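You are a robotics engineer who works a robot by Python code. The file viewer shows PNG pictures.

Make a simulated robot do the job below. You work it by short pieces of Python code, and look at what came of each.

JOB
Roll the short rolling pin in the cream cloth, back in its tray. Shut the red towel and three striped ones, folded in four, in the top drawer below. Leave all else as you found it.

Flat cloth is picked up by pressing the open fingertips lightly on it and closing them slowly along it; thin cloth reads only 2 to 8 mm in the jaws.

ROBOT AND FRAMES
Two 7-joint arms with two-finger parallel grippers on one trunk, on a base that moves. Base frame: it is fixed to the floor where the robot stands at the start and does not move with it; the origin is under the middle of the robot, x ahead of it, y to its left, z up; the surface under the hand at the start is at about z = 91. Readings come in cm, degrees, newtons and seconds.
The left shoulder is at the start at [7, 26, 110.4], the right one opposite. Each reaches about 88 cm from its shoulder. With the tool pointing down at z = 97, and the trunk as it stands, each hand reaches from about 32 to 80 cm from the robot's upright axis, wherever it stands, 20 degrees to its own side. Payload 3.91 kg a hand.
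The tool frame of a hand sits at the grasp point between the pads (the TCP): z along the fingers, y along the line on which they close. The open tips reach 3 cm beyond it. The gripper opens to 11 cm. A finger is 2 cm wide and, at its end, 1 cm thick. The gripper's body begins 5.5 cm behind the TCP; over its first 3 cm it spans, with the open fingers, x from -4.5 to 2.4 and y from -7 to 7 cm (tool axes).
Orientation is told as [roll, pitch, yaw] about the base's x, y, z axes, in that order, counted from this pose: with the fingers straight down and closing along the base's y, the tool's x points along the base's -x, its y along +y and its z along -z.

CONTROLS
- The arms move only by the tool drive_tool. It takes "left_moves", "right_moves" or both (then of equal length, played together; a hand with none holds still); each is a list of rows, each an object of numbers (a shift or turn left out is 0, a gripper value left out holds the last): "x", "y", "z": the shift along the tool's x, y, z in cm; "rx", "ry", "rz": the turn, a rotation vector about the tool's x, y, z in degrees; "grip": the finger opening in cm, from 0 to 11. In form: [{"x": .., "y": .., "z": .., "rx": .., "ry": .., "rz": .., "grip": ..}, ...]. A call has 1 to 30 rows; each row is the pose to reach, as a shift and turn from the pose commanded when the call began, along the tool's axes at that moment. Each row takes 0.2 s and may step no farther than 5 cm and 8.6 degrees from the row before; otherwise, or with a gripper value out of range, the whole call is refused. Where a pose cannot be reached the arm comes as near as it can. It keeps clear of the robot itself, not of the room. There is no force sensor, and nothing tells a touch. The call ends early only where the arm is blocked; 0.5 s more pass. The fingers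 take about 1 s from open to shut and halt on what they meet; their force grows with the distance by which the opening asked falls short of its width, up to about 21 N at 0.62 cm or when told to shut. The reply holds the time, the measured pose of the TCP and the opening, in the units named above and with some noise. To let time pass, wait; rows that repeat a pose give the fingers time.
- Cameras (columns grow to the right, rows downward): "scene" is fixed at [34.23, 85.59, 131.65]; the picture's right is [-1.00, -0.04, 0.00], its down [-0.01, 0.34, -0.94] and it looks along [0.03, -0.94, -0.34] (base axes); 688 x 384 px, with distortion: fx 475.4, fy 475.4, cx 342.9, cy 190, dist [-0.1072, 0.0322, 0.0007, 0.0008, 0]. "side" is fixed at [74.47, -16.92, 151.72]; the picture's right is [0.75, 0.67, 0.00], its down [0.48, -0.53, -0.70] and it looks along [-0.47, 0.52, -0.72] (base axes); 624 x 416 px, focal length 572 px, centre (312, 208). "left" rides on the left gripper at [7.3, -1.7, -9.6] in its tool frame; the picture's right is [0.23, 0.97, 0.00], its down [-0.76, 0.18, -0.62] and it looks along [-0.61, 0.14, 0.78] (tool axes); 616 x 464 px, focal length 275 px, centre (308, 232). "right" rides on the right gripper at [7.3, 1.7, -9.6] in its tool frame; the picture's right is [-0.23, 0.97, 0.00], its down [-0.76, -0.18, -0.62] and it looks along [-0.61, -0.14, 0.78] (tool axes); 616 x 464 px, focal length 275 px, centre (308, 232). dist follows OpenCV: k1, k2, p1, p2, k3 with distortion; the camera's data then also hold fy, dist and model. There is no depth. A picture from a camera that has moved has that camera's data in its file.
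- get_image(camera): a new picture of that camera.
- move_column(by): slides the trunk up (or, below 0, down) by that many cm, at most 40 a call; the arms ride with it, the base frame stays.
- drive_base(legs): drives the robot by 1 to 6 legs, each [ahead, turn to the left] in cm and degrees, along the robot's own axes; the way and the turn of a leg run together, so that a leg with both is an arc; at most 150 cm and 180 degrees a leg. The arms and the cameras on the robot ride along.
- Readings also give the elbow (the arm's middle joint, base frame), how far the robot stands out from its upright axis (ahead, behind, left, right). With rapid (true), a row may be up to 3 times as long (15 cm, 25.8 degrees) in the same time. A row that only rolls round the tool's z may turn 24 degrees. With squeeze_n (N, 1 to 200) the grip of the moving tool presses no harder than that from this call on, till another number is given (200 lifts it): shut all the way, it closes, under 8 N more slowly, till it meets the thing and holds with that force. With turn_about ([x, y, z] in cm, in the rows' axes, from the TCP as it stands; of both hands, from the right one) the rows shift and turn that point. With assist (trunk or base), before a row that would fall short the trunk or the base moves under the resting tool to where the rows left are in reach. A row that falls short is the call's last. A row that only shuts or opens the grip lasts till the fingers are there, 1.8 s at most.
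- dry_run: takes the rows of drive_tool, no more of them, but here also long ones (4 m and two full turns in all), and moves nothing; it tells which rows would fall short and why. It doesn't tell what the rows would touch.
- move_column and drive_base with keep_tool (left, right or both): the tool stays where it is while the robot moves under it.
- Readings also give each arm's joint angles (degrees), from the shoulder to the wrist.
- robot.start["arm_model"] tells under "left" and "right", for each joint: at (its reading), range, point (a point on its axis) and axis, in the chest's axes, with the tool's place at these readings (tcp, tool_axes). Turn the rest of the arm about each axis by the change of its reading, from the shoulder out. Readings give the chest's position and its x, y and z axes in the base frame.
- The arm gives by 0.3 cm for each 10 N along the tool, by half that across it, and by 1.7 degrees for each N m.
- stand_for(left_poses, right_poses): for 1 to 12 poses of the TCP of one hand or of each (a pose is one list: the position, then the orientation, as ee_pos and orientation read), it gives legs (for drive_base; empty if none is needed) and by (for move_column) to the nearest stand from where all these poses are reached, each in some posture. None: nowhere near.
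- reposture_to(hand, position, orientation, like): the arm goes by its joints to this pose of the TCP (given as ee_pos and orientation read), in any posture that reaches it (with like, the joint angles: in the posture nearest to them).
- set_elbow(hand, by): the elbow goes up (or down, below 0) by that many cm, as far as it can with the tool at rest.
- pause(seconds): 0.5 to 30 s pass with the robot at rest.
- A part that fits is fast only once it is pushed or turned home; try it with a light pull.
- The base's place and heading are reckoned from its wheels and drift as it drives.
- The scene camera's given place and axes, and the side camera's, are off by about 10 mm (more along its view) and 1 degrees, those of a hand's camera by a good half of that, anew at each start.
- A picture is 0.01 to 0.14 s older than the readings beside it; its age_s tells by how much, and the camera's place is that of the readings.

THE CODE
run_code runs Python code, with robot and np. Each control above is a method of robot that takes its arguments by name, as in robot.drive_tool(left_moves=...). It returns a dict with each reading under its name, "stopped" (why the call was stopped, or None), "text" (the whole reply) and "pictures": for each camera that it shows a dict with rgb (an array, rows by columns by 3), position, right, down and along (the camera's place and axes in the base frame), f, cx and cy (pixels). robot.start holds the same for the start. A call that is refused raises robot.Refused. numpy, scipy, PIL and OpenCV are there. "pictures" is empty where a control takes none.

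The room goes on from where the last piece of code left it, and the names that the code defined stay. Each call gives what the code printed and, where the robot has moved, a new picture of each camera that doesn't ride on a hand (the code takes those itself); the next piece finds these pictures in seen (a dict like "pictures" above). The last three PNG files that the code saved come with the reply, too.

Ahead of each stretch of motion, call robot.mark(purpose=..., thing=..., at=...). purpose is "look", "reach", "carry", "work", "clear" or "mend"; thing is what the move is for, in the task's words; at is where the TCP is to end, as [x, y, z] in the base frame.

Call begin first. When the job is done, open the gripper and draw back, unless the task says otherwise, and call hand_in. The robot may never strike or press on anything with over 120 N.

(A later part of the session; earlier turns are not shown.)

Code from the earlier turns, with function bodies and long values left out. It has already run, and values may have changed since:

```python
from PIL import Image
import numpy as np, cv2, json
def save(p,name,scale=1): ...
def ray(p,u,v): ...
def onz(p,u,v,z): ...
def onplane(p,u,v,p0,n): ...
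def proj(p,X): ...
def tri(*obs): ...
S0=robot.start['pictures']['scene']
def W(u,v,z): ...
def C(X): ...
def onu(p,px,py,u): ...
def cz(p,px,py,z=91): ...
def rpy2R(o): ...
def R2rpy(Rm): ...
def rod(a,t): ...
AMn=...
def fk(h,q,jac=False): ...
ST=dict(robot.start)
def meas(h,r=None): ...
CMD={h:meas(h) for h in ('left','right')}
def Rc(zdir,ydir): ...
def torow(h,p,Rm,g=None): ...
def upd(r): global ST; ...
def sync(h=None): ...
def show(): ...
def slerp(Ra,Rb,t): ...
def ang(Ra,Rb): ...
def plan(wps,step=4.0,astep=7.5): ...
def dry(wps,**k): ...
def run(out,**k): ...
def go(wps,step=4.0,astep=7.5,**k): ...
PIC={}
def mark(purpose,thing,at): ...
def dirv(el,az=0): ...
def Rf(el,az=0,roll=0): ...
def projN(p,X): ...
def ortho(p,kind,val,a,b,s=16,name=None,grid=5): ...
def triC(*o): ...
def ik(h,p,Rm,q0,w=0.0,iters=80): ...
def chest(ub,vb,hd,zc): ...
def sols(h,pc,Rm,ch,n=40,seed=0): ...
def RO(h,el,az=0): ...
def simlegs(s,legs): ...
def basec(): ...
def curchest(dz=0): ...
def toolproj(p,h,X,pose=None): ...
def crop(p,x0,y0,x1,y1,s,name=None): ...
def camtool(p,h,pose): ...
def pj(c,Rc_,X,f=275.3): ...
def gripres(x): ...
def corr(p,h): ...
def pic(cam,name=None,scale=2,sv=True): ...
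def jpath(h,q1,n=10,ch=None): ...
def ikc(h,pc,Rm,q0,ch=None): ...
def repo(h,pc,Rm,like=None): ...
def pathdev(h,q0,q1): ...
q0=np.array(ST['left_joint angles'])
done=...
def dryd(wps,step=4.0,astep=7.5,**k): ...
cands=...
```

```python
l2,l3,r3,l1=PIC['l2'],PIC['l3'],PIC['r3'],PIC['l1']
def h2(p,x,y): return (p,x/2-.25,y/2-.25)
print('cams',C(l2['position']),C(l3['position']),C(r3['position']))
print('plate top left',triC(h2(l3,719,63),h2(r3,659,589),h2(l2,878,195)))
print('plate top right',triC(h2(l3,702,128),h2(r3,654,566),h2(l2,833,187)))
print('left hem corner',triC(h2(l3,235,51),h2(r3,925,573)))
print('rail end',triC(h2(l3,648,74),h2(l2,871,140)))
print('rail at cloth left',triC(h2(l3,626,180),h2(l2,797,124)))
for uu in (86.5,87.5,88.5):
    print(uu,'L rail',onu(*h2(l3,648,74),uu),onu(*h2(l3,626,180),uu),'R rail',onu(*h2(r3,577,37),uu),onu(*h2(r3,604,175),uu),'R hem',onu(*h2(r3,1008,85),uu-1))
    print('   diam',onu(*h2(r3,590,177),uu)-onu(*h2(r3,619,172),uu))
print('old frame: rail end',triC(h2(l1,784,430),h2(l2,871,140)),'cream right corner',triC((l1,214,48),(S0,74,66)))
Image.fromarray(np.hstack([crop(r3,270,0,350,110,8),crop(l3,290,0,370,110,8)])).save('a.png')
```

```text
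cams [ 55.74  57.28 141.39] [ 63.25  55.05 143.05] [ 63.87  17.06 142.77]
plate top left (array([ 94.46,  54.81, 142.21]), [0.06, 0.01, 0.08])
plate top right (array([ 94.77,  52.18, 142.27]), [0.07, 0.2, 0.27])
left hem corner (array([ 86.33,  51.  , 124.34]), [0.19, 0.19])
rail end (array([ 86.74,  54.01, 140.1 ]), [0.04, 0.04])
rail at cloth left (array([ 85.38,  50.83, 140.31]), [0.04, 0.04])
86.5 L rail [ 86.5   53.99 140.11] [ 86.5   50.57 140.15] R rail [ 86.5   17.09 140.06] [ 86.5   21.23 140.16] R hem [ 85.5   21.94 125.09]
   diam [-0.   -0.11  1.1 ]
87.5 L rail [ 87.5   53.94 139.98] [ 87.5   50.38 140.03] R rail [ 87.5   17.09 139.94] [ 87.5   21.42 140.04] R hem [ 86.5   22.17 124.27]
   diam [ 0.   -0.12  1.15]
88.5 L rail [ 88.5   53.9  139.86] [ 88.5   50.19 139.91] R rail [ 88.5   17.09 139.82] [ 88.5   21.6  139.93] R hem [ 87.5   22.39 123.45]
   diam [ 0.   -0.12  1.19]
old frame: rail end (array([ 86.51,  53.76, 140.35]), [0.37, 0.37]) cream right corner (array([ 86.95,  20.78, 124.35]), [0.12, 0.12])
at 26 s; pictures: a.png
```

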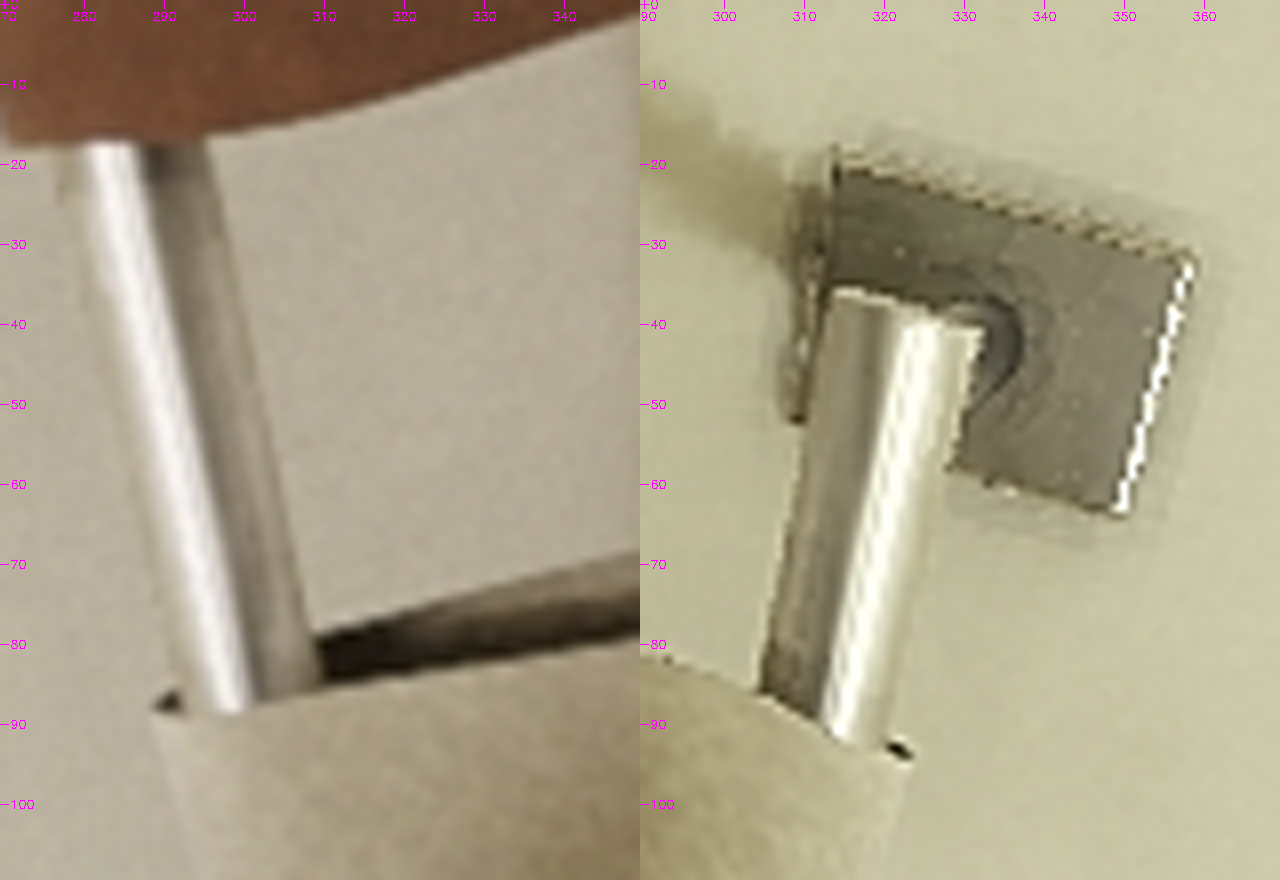

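```python
RU={'left':87.0,'right':87.3};RZ=140.05;VV={'left':47.7,'right':24.3};HS=('left','right')
def railpose(h,tip,el,g):
    d=dirv(el);return (np.array([RU[h],VV[h],RZ])+d*(tip-3),RO(h,el),g)
mark('reach','cream cloth',railpose('left',1.8,-10,0)[0])
go([{h:railpose(h,-3,-10,5) for h in HS},dict({h:railpose(h,1.8,-10,4.5) for h in HS},step=1.7)])
go([{h:(None,None,0) for h in HS}],squeeze_n=8);show()
p=pic('left','l4');p=pic('right','r4')
```

```text
EXTRA ["left joints allow a turn about the tool's z of: [240.0, -310.0]", "right joints allow a turn about the tool's z of: [280.0, -250.0]"]
EXTRA ["left joints allow a turn about the tool's z of: [240.0, -310.0]", "right joints allow a turn about the tool's z of: [280.0, -250.0]"]
left C [ 85.75  47.73 140.36] z [ 0.99 -0.   -0.17] y [ 0.17 -0.    0.99] g 1.66 err [-0.06  0.03  0.1 ] 0.3 q [71.9, 2.3, -14.9, 71.5, 2.4, -63.1, -76.9] elb [ 46.32  54.77 121.5 ]
right C [ 86.08  24.29 140.35] z [ 0.99 -0.   -0.17] y [-0.17 -0.   -0.99] g 1.66 err [-0.04 -0.01  0.09] 0.4 q [108.0, -0.6, -92.7, 47.1, -36.6, -38.7, 28.1] elb [ 44.24   5.44 142.  ]
t 30.6 base [9.08, 27.62, -17.0] chest [9.36, 27.54, 130.39] stopped None
at 31 s; pictures: scene, side, l4.png, r4.png
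```

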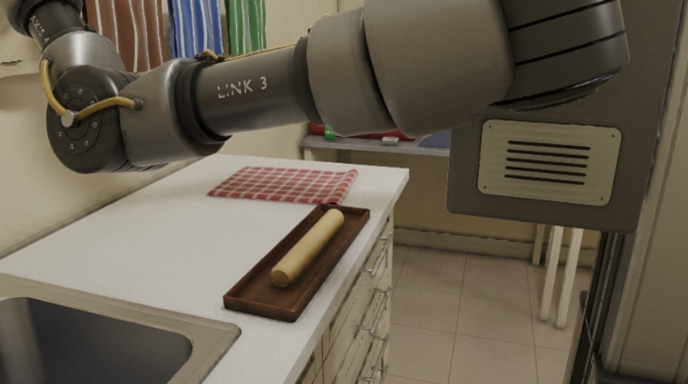

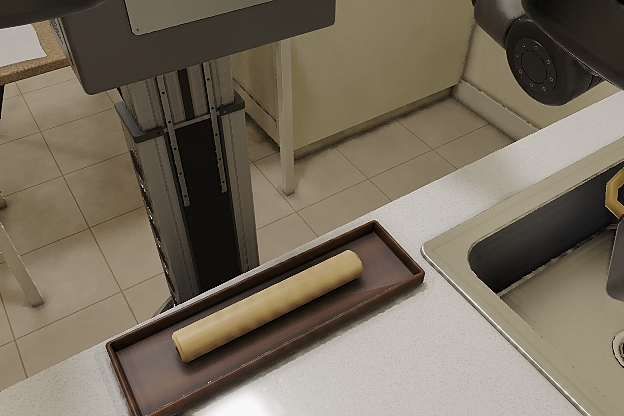

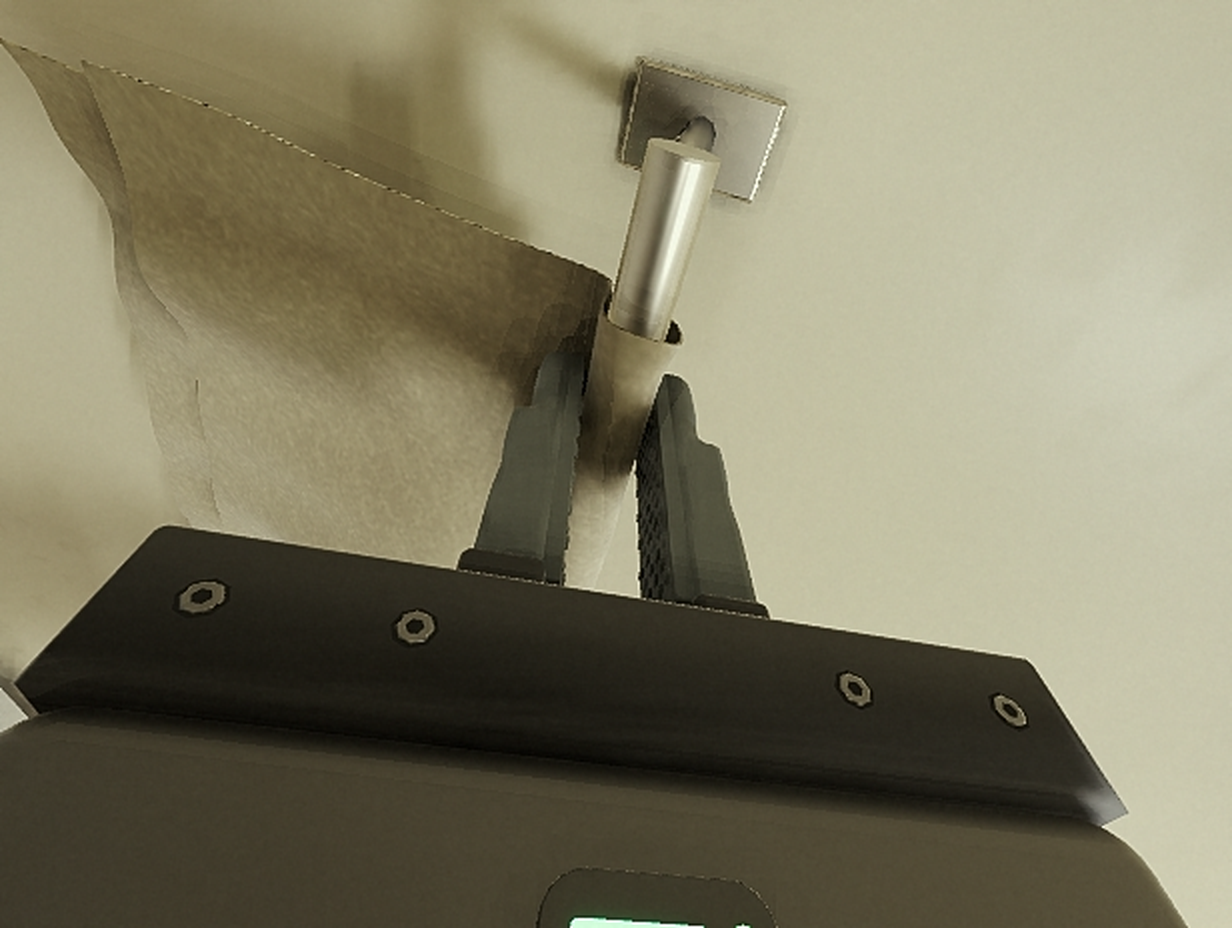

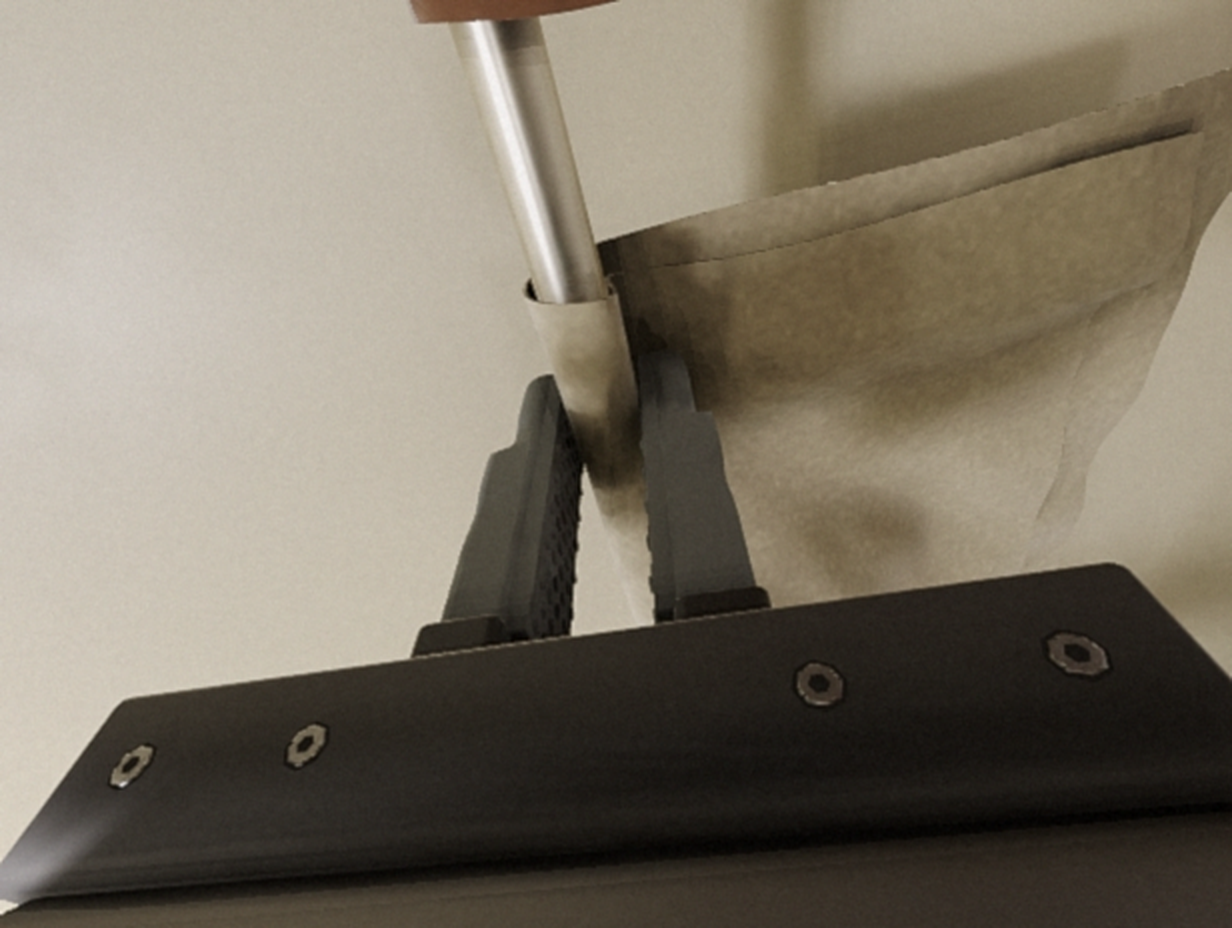

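```python
print('rail end',triC(h2(l3,648,74),h2(PIC['l4'],684,148)),'rail R',triC(h2(r3,575,37),h2(PIC['r4'],496,22)),triC(h2(r3,601,175),h2(PIC['r4'],570,300)))
mark('work','cream cloth',railpose('left',-2.0,-10,0)[0])
go([dict({h:railpose(h,0.4,-10,None) for h in HS},step=0.5),dict({h:railpose(h,-1.2,-10,None) for h in HS},step=0.2),dict({h:railpose(h,-2.0,-10,None) for h in HS},step=0.4)]);show()
p=pic('left','l5');p=pic('right','r5')
```

```text
rail end (array([ 87.48,  53.9 , 139.94]), [0.06, 0.06]) rail R (array([ 87.33,  17.01, 140.  ]), [0.07, 0.07]) (array([ 88.14,  21.51, 140.08]), [0.01, 0.01])
EXTRA ["left joints allow a turn about the tool's z of: [240.0, -320.0]", "right joints allow a turn about the tool's z of: [280.0, -250.0]"]
left C [ 82.12  47.74 140.92] z [ 0.99 -0.   -0.17] y [0.17 0.   0.99] g 0.85 err [0.04 0.04 0.  ] 0.1 q [69.1, 3.5, -15.6, 82.0, 2.9, -70.8, -76.4] elb [ 45.82  55.46 119.7 ]
right C [ 82.35  24.27 140.94] z [ 0.99  0.   -0.17] y [-0.17  0.   -0.99] g 0.22 err [-0.02 -0.03  0.02] 0.2 q [109.8, 4.0, -90.3, 60.5, -44.6, -45.3, 36.1] elb [ 43.8    2.52 143.2 ]
t 34.6 base [9.08, 27.62, -17.0] chest [9.43, 27.53, 130.4] stopped None
at 35 s; pictures: scene, side, l5.png, r5.png
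```

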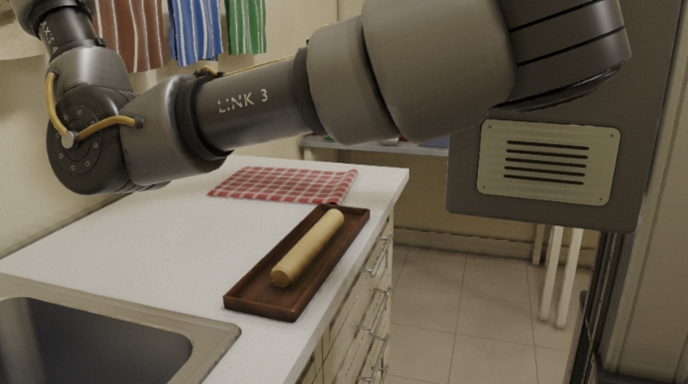

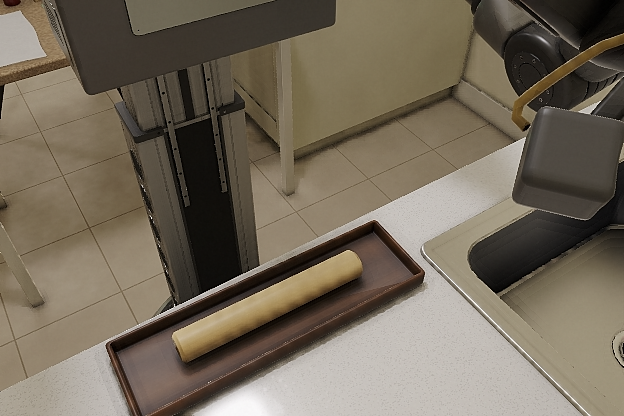

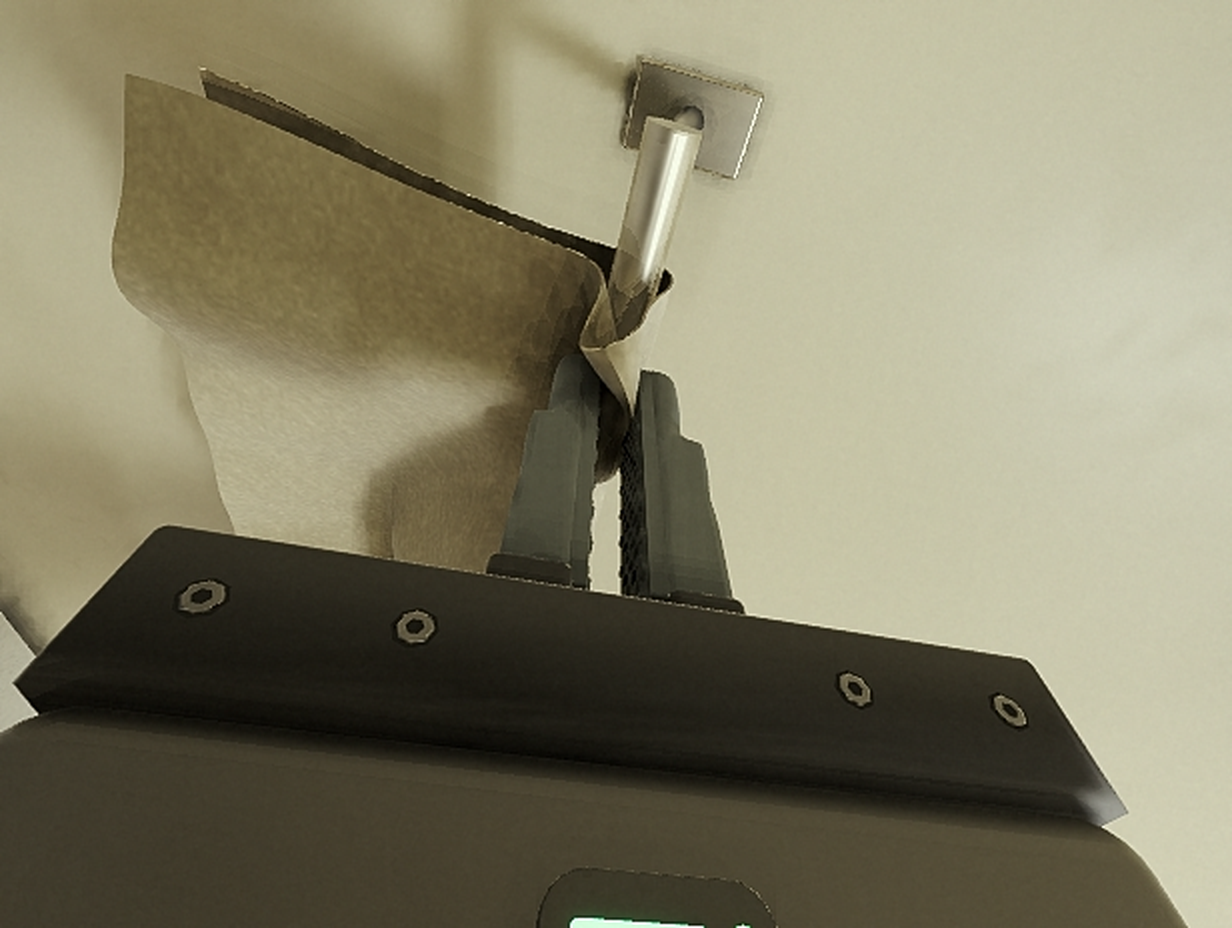

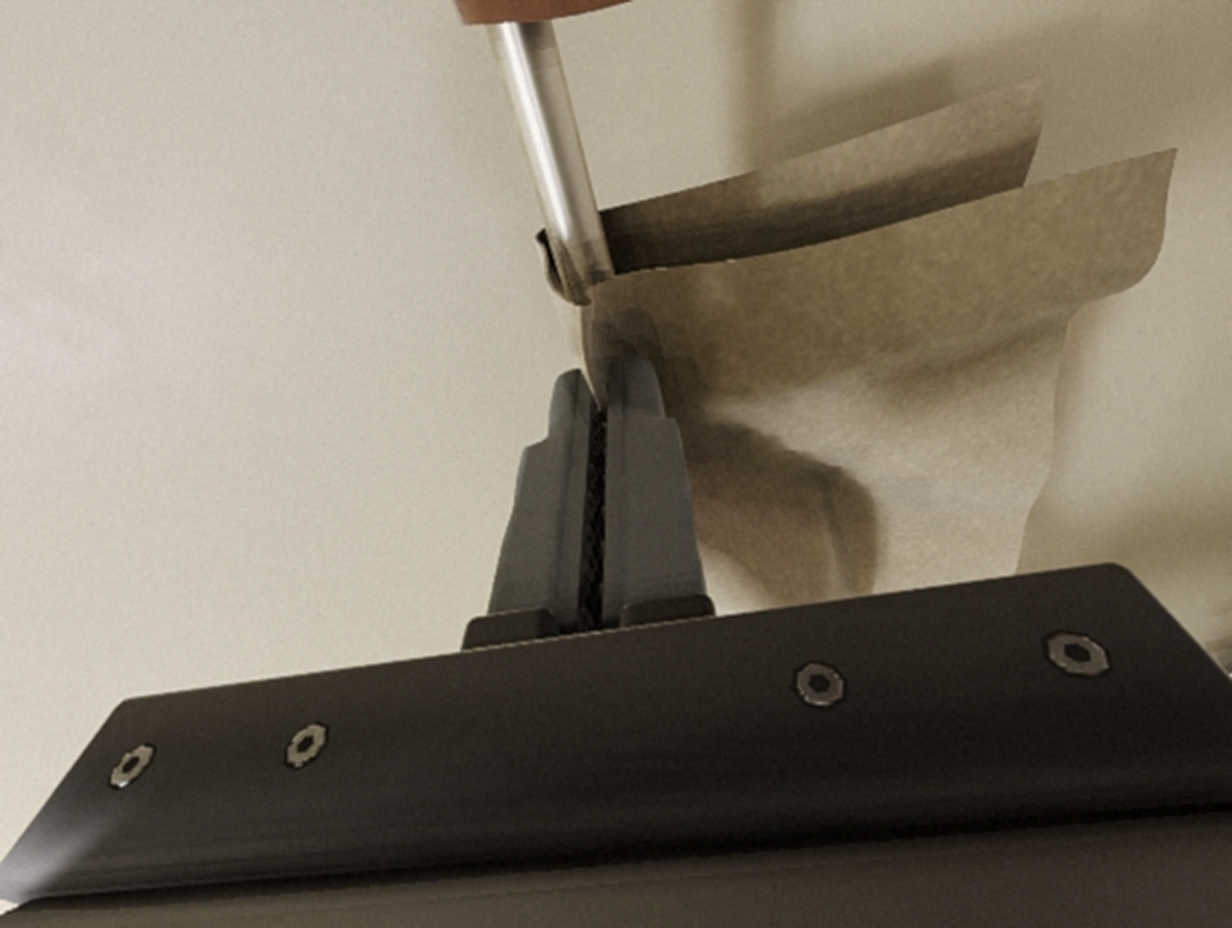

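```python
print('back hem R',onu(*h2(PIC['r5'],1040,80),88.3),'back hem L',onu(*h2(PIC['l5'],201,68),88.3))
mark('reach','cream cloth',(76,47.7,117))
go([{h:(None,None,3.5) for h in HS},dict({h:((81,VV[h],137.5),RO(h,-10),None) for h in HS},step=1.2),{h:((76,VV[h],131),RO(h,15),5) for h in HS}],squeeze_n=200)
r=upd(robot.move_column(by=-13));sync();show()
p=pic('left','l6');p=pic('right','r6')
```

```text
back hem R [ 88.3   20.98 127.51] back hem L [ 88.3   51.83 127.15]
EXTRA ["left joints allow a turn about the tool's z of: [170.0, -140.0]", "right joints allow a turn about the tool's z of: [270.0, -280.0]"]
left C [ 76.07  47.75 120.97] z [ 0.97 -0.    0.26] y [-0.26 -0.    0.97] g 5.03 err [0. 0. 0.] 0.0 q [47.2, 15.2, -35.3, 99.3, 30.5, -39.4, -78.9] elb [38.42 62.34 97.8 ]
right C [ 75.97  24.25 120.77] z [0.97 0.   0.26] y [ 0.26  0.   -0.97] g 5.0 err [0. 0. 0.] 0.0 q [111.0, 3.8, -129.5, 87.6, -7.8, -79.6, 47.5] elb [ 44.18   1.9  132.8 ]
t 40.4 base [9.08, 27.62, -17.0] chest [9.41, 27.5, 121.04] stopped the arm was blocked; the commanded pose is now the measured one
at 40 s; pictures: scene, side, l6.png, r6.png
```

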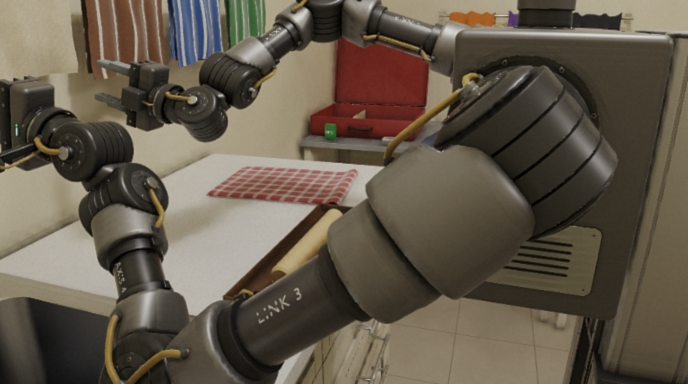

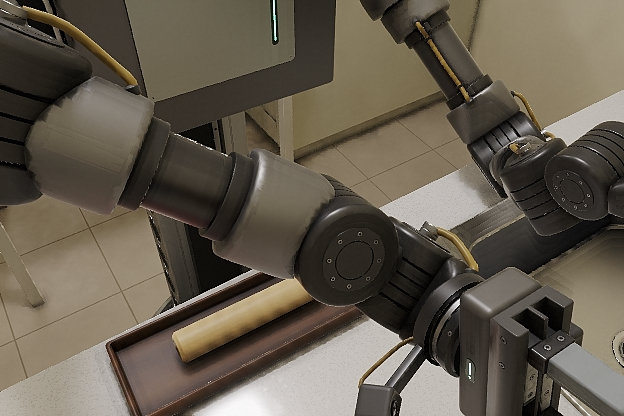

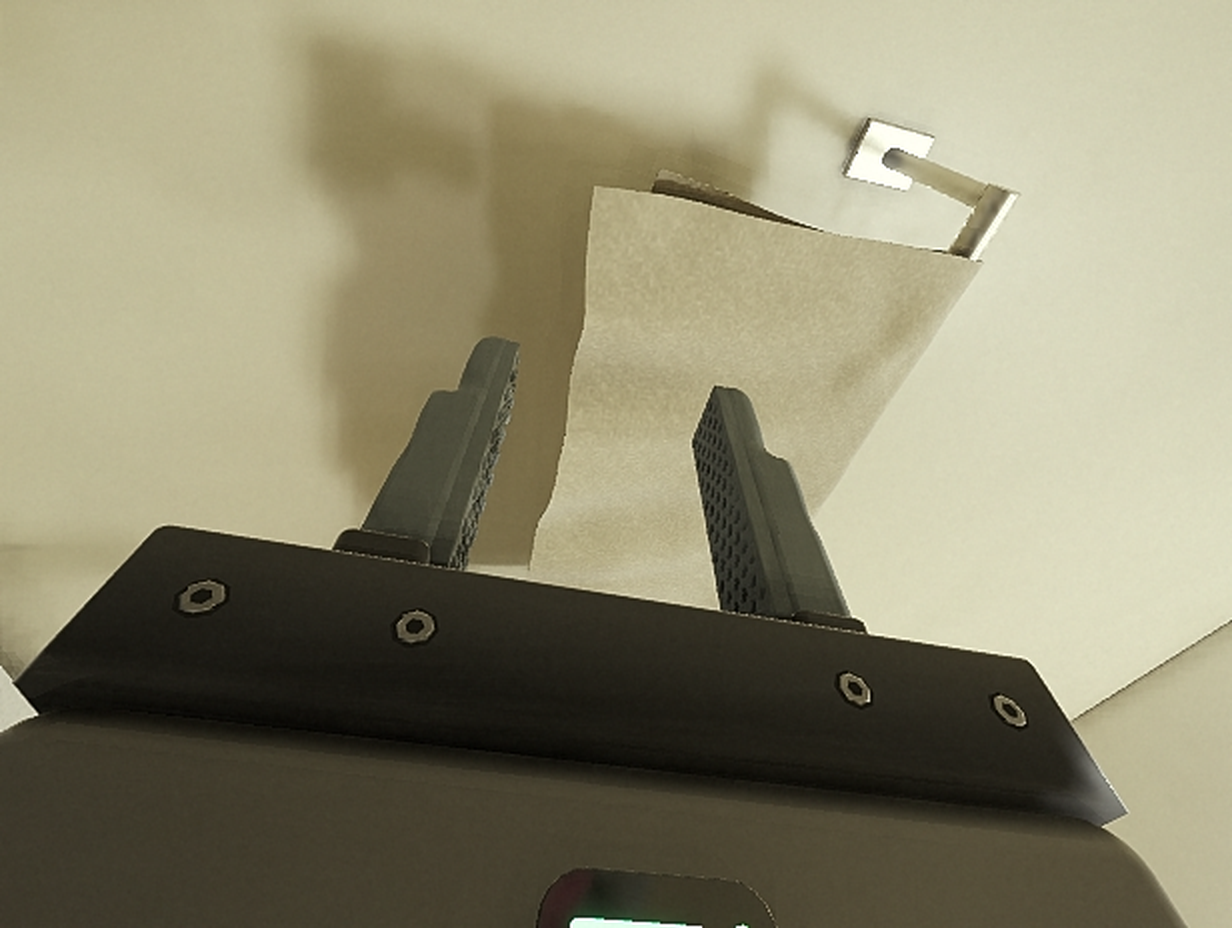

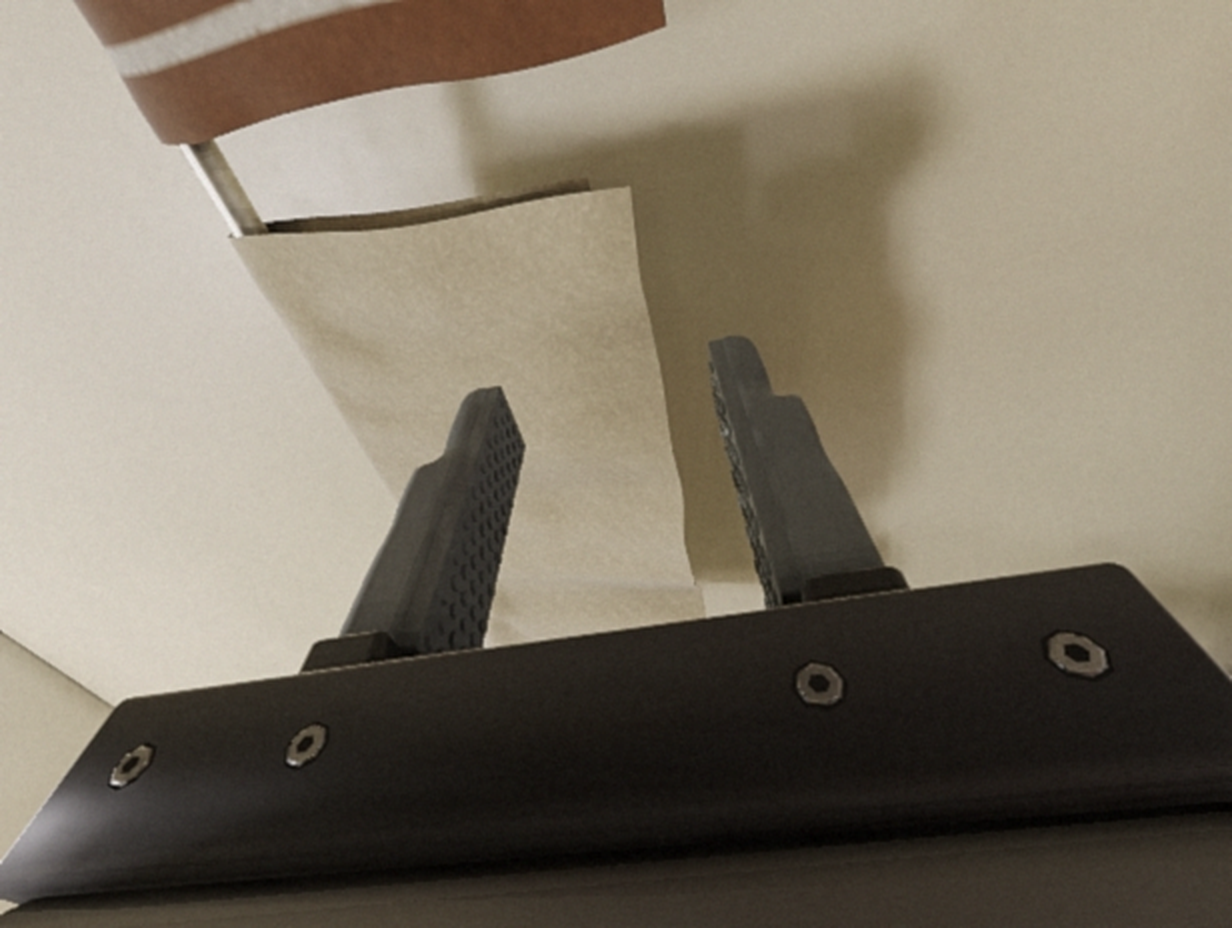

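```python
print(r['text'])
for q,e,mg in sorted(sols('left',(76,47.7,121),RO('left',15),curchest(),24),key=lambda a:a[1][2]): print('  ',q.round(),e.round(),round(mg))
mark('mend','cream cloth',(76,47.7,121))
r=upd(robot.set_elbow(hand='left',by=28));sync();show()
```

```text
time: 40.4
left_ee_pos: [86.02, 25.83, 120.97]
left_orientation: [105.0, 0.2, -105.5]
left_gripper_width: 5.03
left_joint angles: [47.2, 15.2, -35.3, 99.3, 30.5, -39.4, -78.9]
left_elbow: [53.6, 49.9, 97.8]
right_ee_pos: [79.68, 3.21, 120.77]
right_orientation: [-104.9, 0.0, 74.7]
right_gripper_width: 5.0
right_joint angles: [111.0, 3.8, -129.5, 87.6, -7.8, -79.6, 47.5]
right_elbow: [43.1, -9.9, 132.8]
trunk travel left (down, up): [-72.0, 22.0]
robot x, y, heading: [9.08, 27.62, -17.0]
stands out: [78.0, 28.0, 42.0, 34.0]
chest position: [9.41, 27.5, 121.04]
chest axes: [[0.9574, -0.2887, -0.0001], [0.2887, 0.9574, 0.0003], [0.0, -0.0004, 1.0]]
stopped: the arm was blocked; the commanded pose is now the measured one
   [ 40.  -5.  -8. 100.  13. -35. -99.] [36. 51. 94.] 18
   [ 40.  -4.  -9. 100.  14. -35. -98.] [36. 51. 94.] 19
   [  40.   -7.   -6.  100.   11.  -35. -101.] [36. 49. 94.] 16
   [ 40.  -3. -10. 100.  15. -35. -97.] [36. 52. 94.] 20
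   [ 41.  -1. -13. 100.  17. -36. -95.] [36. 53. 94.] 22
   [ 41.  -0. -14. 100.  17. -36. -94.] [36. 53. 94.] 23
   [ 42.   4. -19. 100.  21. -36. -91.] [37. 56. 95.] 27
   [ 43.   7. -24. 100.  24. -37. -87.] [37. 58. 96.] 30
   [  41.  -21.   13.  100.   -2.  -34. -114.] [35. 41. 96.] 2
   [  41.  -23.   15.  100.   -3.  -34. -116.] [35. 40. 97.] 0
   [ 46.  12. -31. 100.  28. -39. -82.] [38. 61. 97.] 35
   [ 48.  16. -38.  99.  32. -40. -78.] [39. 63. 98.] 39
   [ 50.  19. -43.  99.  35. -41. -74.] [ 39.  65. 100.] 42
   [ 57.  26. -57.  99.  42. -45. -65.] [ 40.  68. 104.] 42
   [ 100.   30. -127.   97.   58.  -65.  -22.] [ 44.  71. 125.] 20
left C [ 76.06  47.73 120.96] z [ 0.97 -0.    0.26] y [-0.26 -0.    0.97] g 5.03 err [0. 0. 0.] 0.0 q [101.6, 28.9, -129.9, 96.5, 58.1, -66.0, -18.9] elb [ 43.72  70.23 125.9 ]
right C [ 75.96  24.31 120.77] z [0.97 0.   0.26] y [ 0.26 -0.   -0.97] g 5.0 err [0. 0. 0.] 0.0 q [111.0, 3.8, -129.4, 87.6, -7.9, -79.5, 47.5] elb [ 44.18   1.9  132.8 ]
t 43.0 base [9.08, 27.62, -17.0] chest [9.42, 27.54, 120.99] stopped None
at 43 s; pictures: scene, side
```

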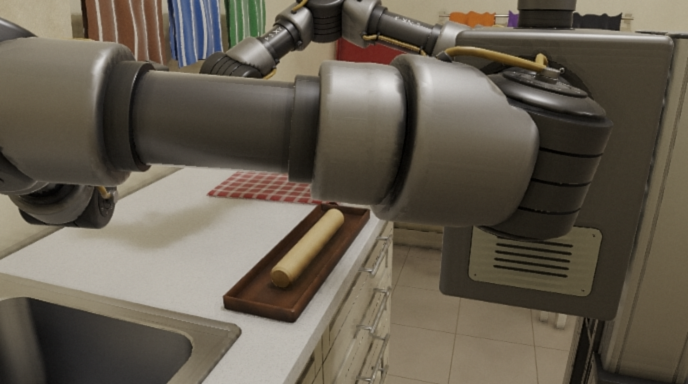

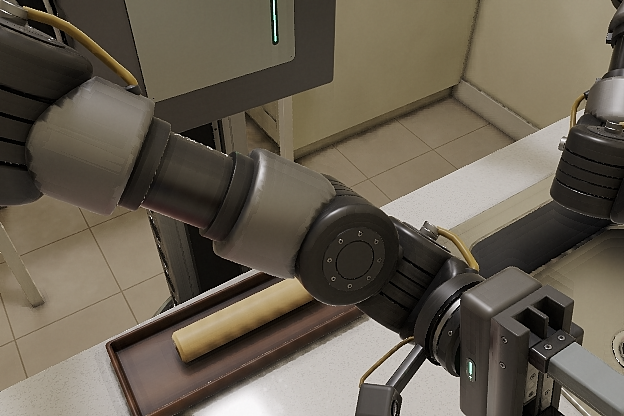

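```python
l6,r6=PIC['l6'],PIC['r6']
print('right corner',triC(h2(l6,530,571),h2(r6,630,187)))
for uu in(85.5,86.5,87.5): print(uu,onu(*h2(l6,594,187),uu),onu(*h2(l6,585,325),uu),onu(*h2(r6,630,187),uu),onu(*h2(r6,650,320),uu),'back',onu(*h2(l6,659,171),uu+1.8),onu(*h2(r6,589,180),uu+1.8))
def sim(wps,step=4.0,astep=7.5,ch=None,q0=None,verbose=False):
    out=plan(wps,step,astep);o,Rb=ch or curchest();P={};Q={}
    for h in out:
        q=np.array((q0 or {}).get(h,ST[h+'_joint angles']),float);L=[];em=0;mg=999
        for p,Rm,g in out[h]:
            q,e=ik(h,Rb.T@(p-o),Rb.T@Rm,q);pts=np.array([C(o+Rb@x) for x in fk(h,q)[2]]);L.append(np.vstack([pts,C(p)]));em=max(em,e)
            m=AMn[h];mg=min(mg,np.minimum(q-m['rg'][:,0],m['rg'][:,1]-q).min())
            if verbose: print('   ',h,C(p).round(),q.round(),pts[3].round(),round(e,1))
        L=np.array(L);P[h]=L;Q[h]=q
        print(h,'rows',len(L),'ikerr %.1f margin %.0f'%(em,mg),'min z elbow %.0f w5 %.0f w6 %.0f'%tuple(L[:,i,2].min() for i in(3,4,5)),'max u w5 %.0f w6 %.0f'%(L[:,4,0].max(),L[:,5,0].max()),'end q',q.round(),'elb',L[-1,3].round())
    return Q
def hempose(h,back,el=40,g=None):
    return (np.array([HU[h],HV[h],HZ[h]])-dirv(el)*back,RO(h,el),g)
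HU={'left':85.2,'right':85.2};HV={'left':48.3,'right':24.2};HZ={'left':121.5,'right':121.5}
w=[{h:((79,HV[h],115),RO(h,40),5) for h in HS},{h:hempose(h,0) for h in HS}]
sim(w);print(dryd(w))
```

```text
right corner (array([ 93.09,  22.96, 124.38]), [0.23, 0.23])
85.5 [ 85.5   51.24 121.81] [ 85.5   46.56 122.47] [ 85.5   21.25 121.9 ] [ 85.5   25.68 122.13] back [ 87.3   51.75 124.49] [ 87.3  21.2 123.8]
86.5 [ 86.5   51.02 122.08] [ 86.5   46.08 122.78] [ 86.5   21.48 122.2 ] [ 86.5   26.15 122.44] back [ 88.3   51.57 124.87] [ 88.3   21.4  124.17]
87.5 [ 87.5   50.8  122.36] [ 87.5   45.6  123.08] [ 87.5   21.7  122.49] [ 87.5   26.62 122.74] back [ 89.3   51.39 125.25] [ 89.3   21.6  124.53]
left rows 7 ikerr 0.0 margin 0 min z elbow 111 w5 97 w6 103 max u w5 66 w6 71 end q [  81.   14. -117.   42.   66.  -36.  -12.] elb [ 46.  60. 114.]
right rows 7 ikerr 5.4 margin 0 min z elbow 117 w5 109 w6 104 max u w5 66 w6 71 end q [  87.  -10. -147.   27.   37.  -63.   26.] elb [ 45.  10. 117.]
(7, 'every row is in reach')
at 43 s; pictures: scene, side
```

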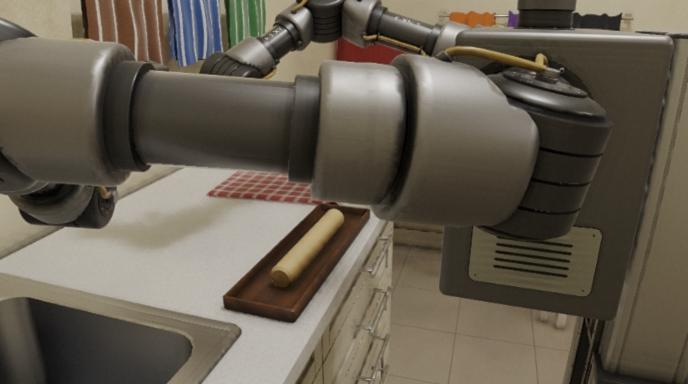

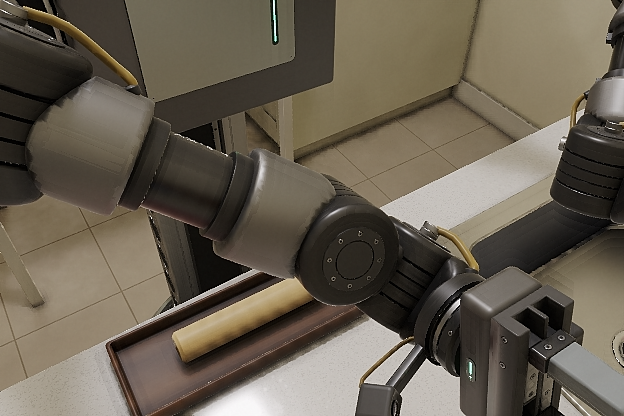

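```python
w=[{h:((81,HV[h],119),RO(h,37),5) for h in HS}]
sim(w);print(dryd(w))
mark('reach','cream cloth',(84.5,48.3,122))
go(w);show()
l7=pic('left','l7');r7=pic('right','r7')
```

```text
left rows 3 ikerr 0.0 margin 5 min z elbow 117 w5 103 w6 108 max u w5 63 w6 66 end q [  88.   16. -138.   59.   79.  -55.  -16.] elb [ 46.  62. 117.]
right rows 3 ikerr 4.4 margin 0 min z elbow 127 w5 115 w6 109 max u w5 60 w6 65 end q [ 103.  -14. -147.   59.  -18.  -85.   81.] elb [ 44.  13. 127.]
(3, 'every row is in reach')
EXTRA ["left joints allow a turn about the tool's z of: [160.0, -280.0]", "right joints allow a turn about the tool's z of: [210.0, -170.0]"]
left C [ 80.99  48.3  118.99] z [0.8 0.  0.6] y [-0.6 -0.   0.8] g 5.03 err [-0.01  0.   -0.01] 0.3 q [83.3, 18.5, -124.1, 59.9, 76.8, -45.0, -23.6] elb [ 45.84  63.66 115.  ]
right C [ 81.11  24.14 119.01] z [ 0.8 -0.   0.6] y [ 0.6 -0.  -0.8] g 5.0 err [ 0.11 -0.06  0.01] 0.2 q [67.6, -4.9, -82.0, 42.2, 62.7, -15.9, -44.5] elb [ 43.03   8.33 107.1 ]
t 47.0 base [9.08, 27.62, -17.0] chest [9.41, 27.54, 120.96] stopped None
at 47 s; pictures: scene, side, l7.png, r7.png
```

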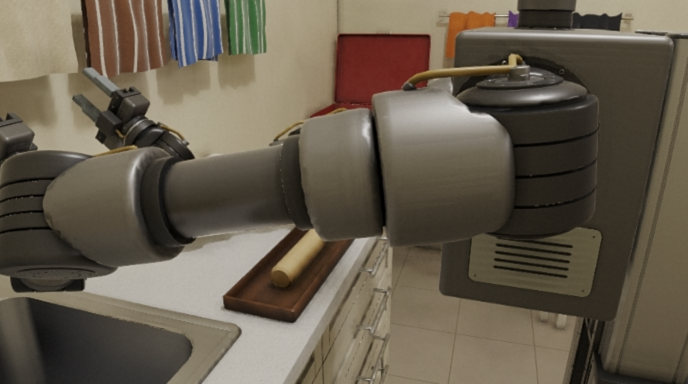

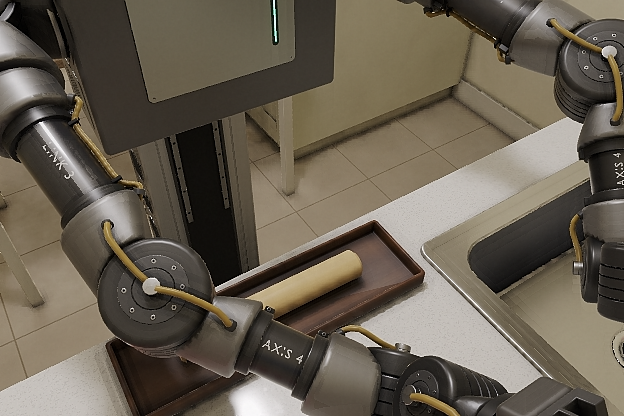

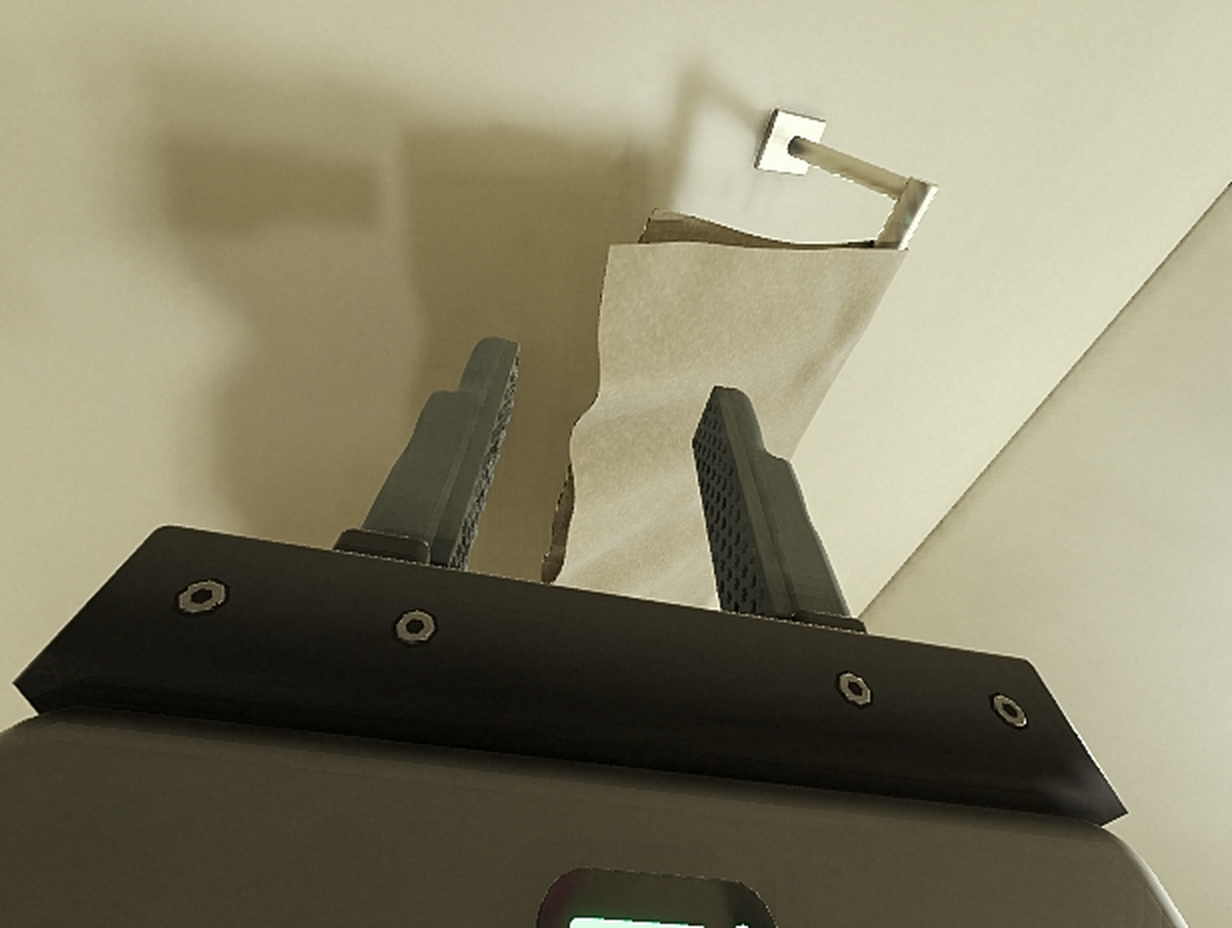

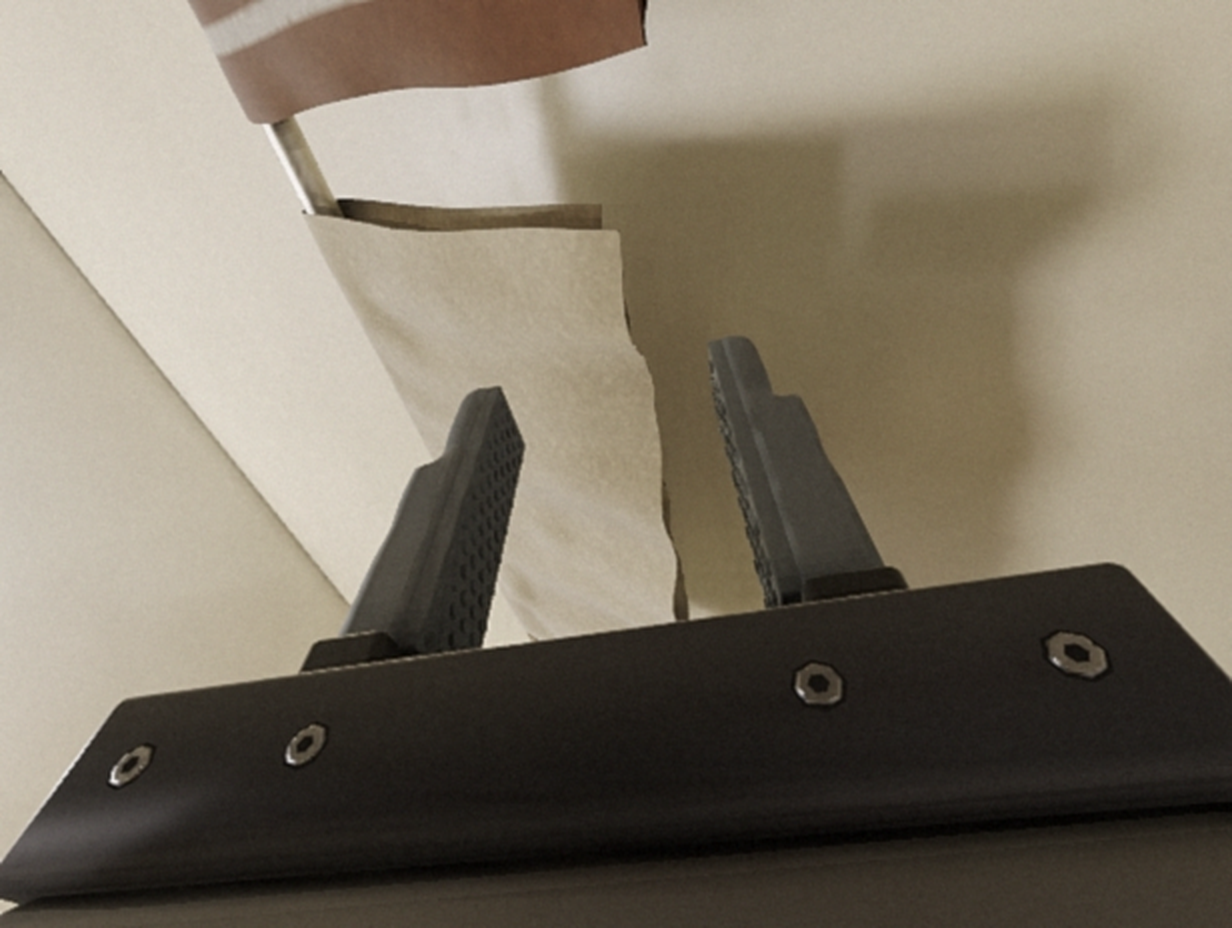

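```python
print('FL',triC(h2(l6,594,187),h2(l7,609,245)),'BL',triC(h2(l6,659,171),h2(l7,655,209)))
print('FR',triC(h2(r6,630,187),h2(r7,619,231)),'BR',triC(h2(r6,589,180),h2(r7,601,204)))
# hem near the pinch places: intersect the two hem curves
for nm,pa,ca,pb,cb in(('L',l6,[(594,187),(585,325),(568,430)],l7,[(609,245),(600,310),(598,398)]),('R',r6,[(630,187),(636,250),(650,320)],r7,[(619,231),(624,290),(632,340)])):
    for a in ca:
        best=None
        for i in range(2):
            for t in np.linspace(0,1,21):
                b=np.array(cb[i])*(1-t)+np.array(cb[i+1])*t;X,e=triC(h2(pa,*a),h2(pb,*b))
                if best is None or e[0]<best[1][0]: best=(X,e)
        print(nm,best)
```

```text
FL (array([ 86.8 ,  50.99, 122.17]), [0.04, 0.04]) BL (array([ 88.09,  51.65, 124.8 ]), [0.04, 0.04])
FR (array([ 87.01,  21.56, 122.35]), [0.03, 0.03]) BR (array([ 88.83,  21.43, 124.37]), [0.07, 0.07])
L (array([ 86.75,  50.96, 122.15]), [0.01, 0.01])
L (array([ 86.31,  46.17, 122.72]), [0.0, 0.0])
L (array([ 84.92,  44.58, 122.34]), [1.98, 1.98])
R (array([ 86.96,  21.59, 122.33]), [0.01, 0.01])
R (array([ 86.82,  23.61, 122.52]), [0.01, 0.01])
R (array([ 86.83,  25.57, 122.65]), [0.69, 0.69])
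at 47 s; pictures: none, as the robot has not moved
```

```python
w=[dict(left=((84.6,48.3,122.35),RO('left',37),5),right=((84.8,24.2,122.35),RO('right',37),5),step=1.7),dict({h:(None,None,0) for h in HS},n=6)]
sim(w)
mark('reach','cream cloth',(84.6,48.3,122.35))
go(w);show()
p=pic('left','l8');p=pic('right','r8')
```

```text
left rows 9 ikerr 0.0 margin 11 min z elbow 116 w5 104 w6 109 max u w5 66 w6 69 end q [  85.   17. -121.   51.   65.  -42.  -13.] elb [ 46.  62. 116.]
right rows 9 ikerr 0.0 margin 10 min z elbow 108 w5 103 w6 109 max u w5 64 w6 70 end q [ 73. -13. -77.  20.  55.  -8. -34.] elb [ 43.  14. 111.]
EXTRA ["left joints allow a turn about the tool's z of: [170.0, -290.0]", "right joints allow a turn about the tool's z of: [200.0, -200.0]"]
left C [ 84.63  48.38 122.34] z [0.8 0.  0.6] y [-0.6 -0.   0.8] g 0.18 err [ 0.03  0.08 -0.01] 0.2 q [83.8, 17.1, -116.2, 51.7, 64.5, -39.3, -16.0] elb [ 46.19  62.41 115.6 ]
right C [ 84.89  24.21 122.38] z [0.8 0.  0.6] y [ 0.6 -0.  -0.8] g 0.18 err [0.09 0.01 0.03] 0.2 q [72.9, -13.2, -76.6, 20.5, 55.2, -7.5, -34.6] elb [ 43.13  13.64 111.  ]
t 55.2 base [9.08, 27.62, -17.0] chest [9.44, 27.57, 120.93] stopped None
at 55 s; pictures: scene, side, l8.png, r8.png
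```

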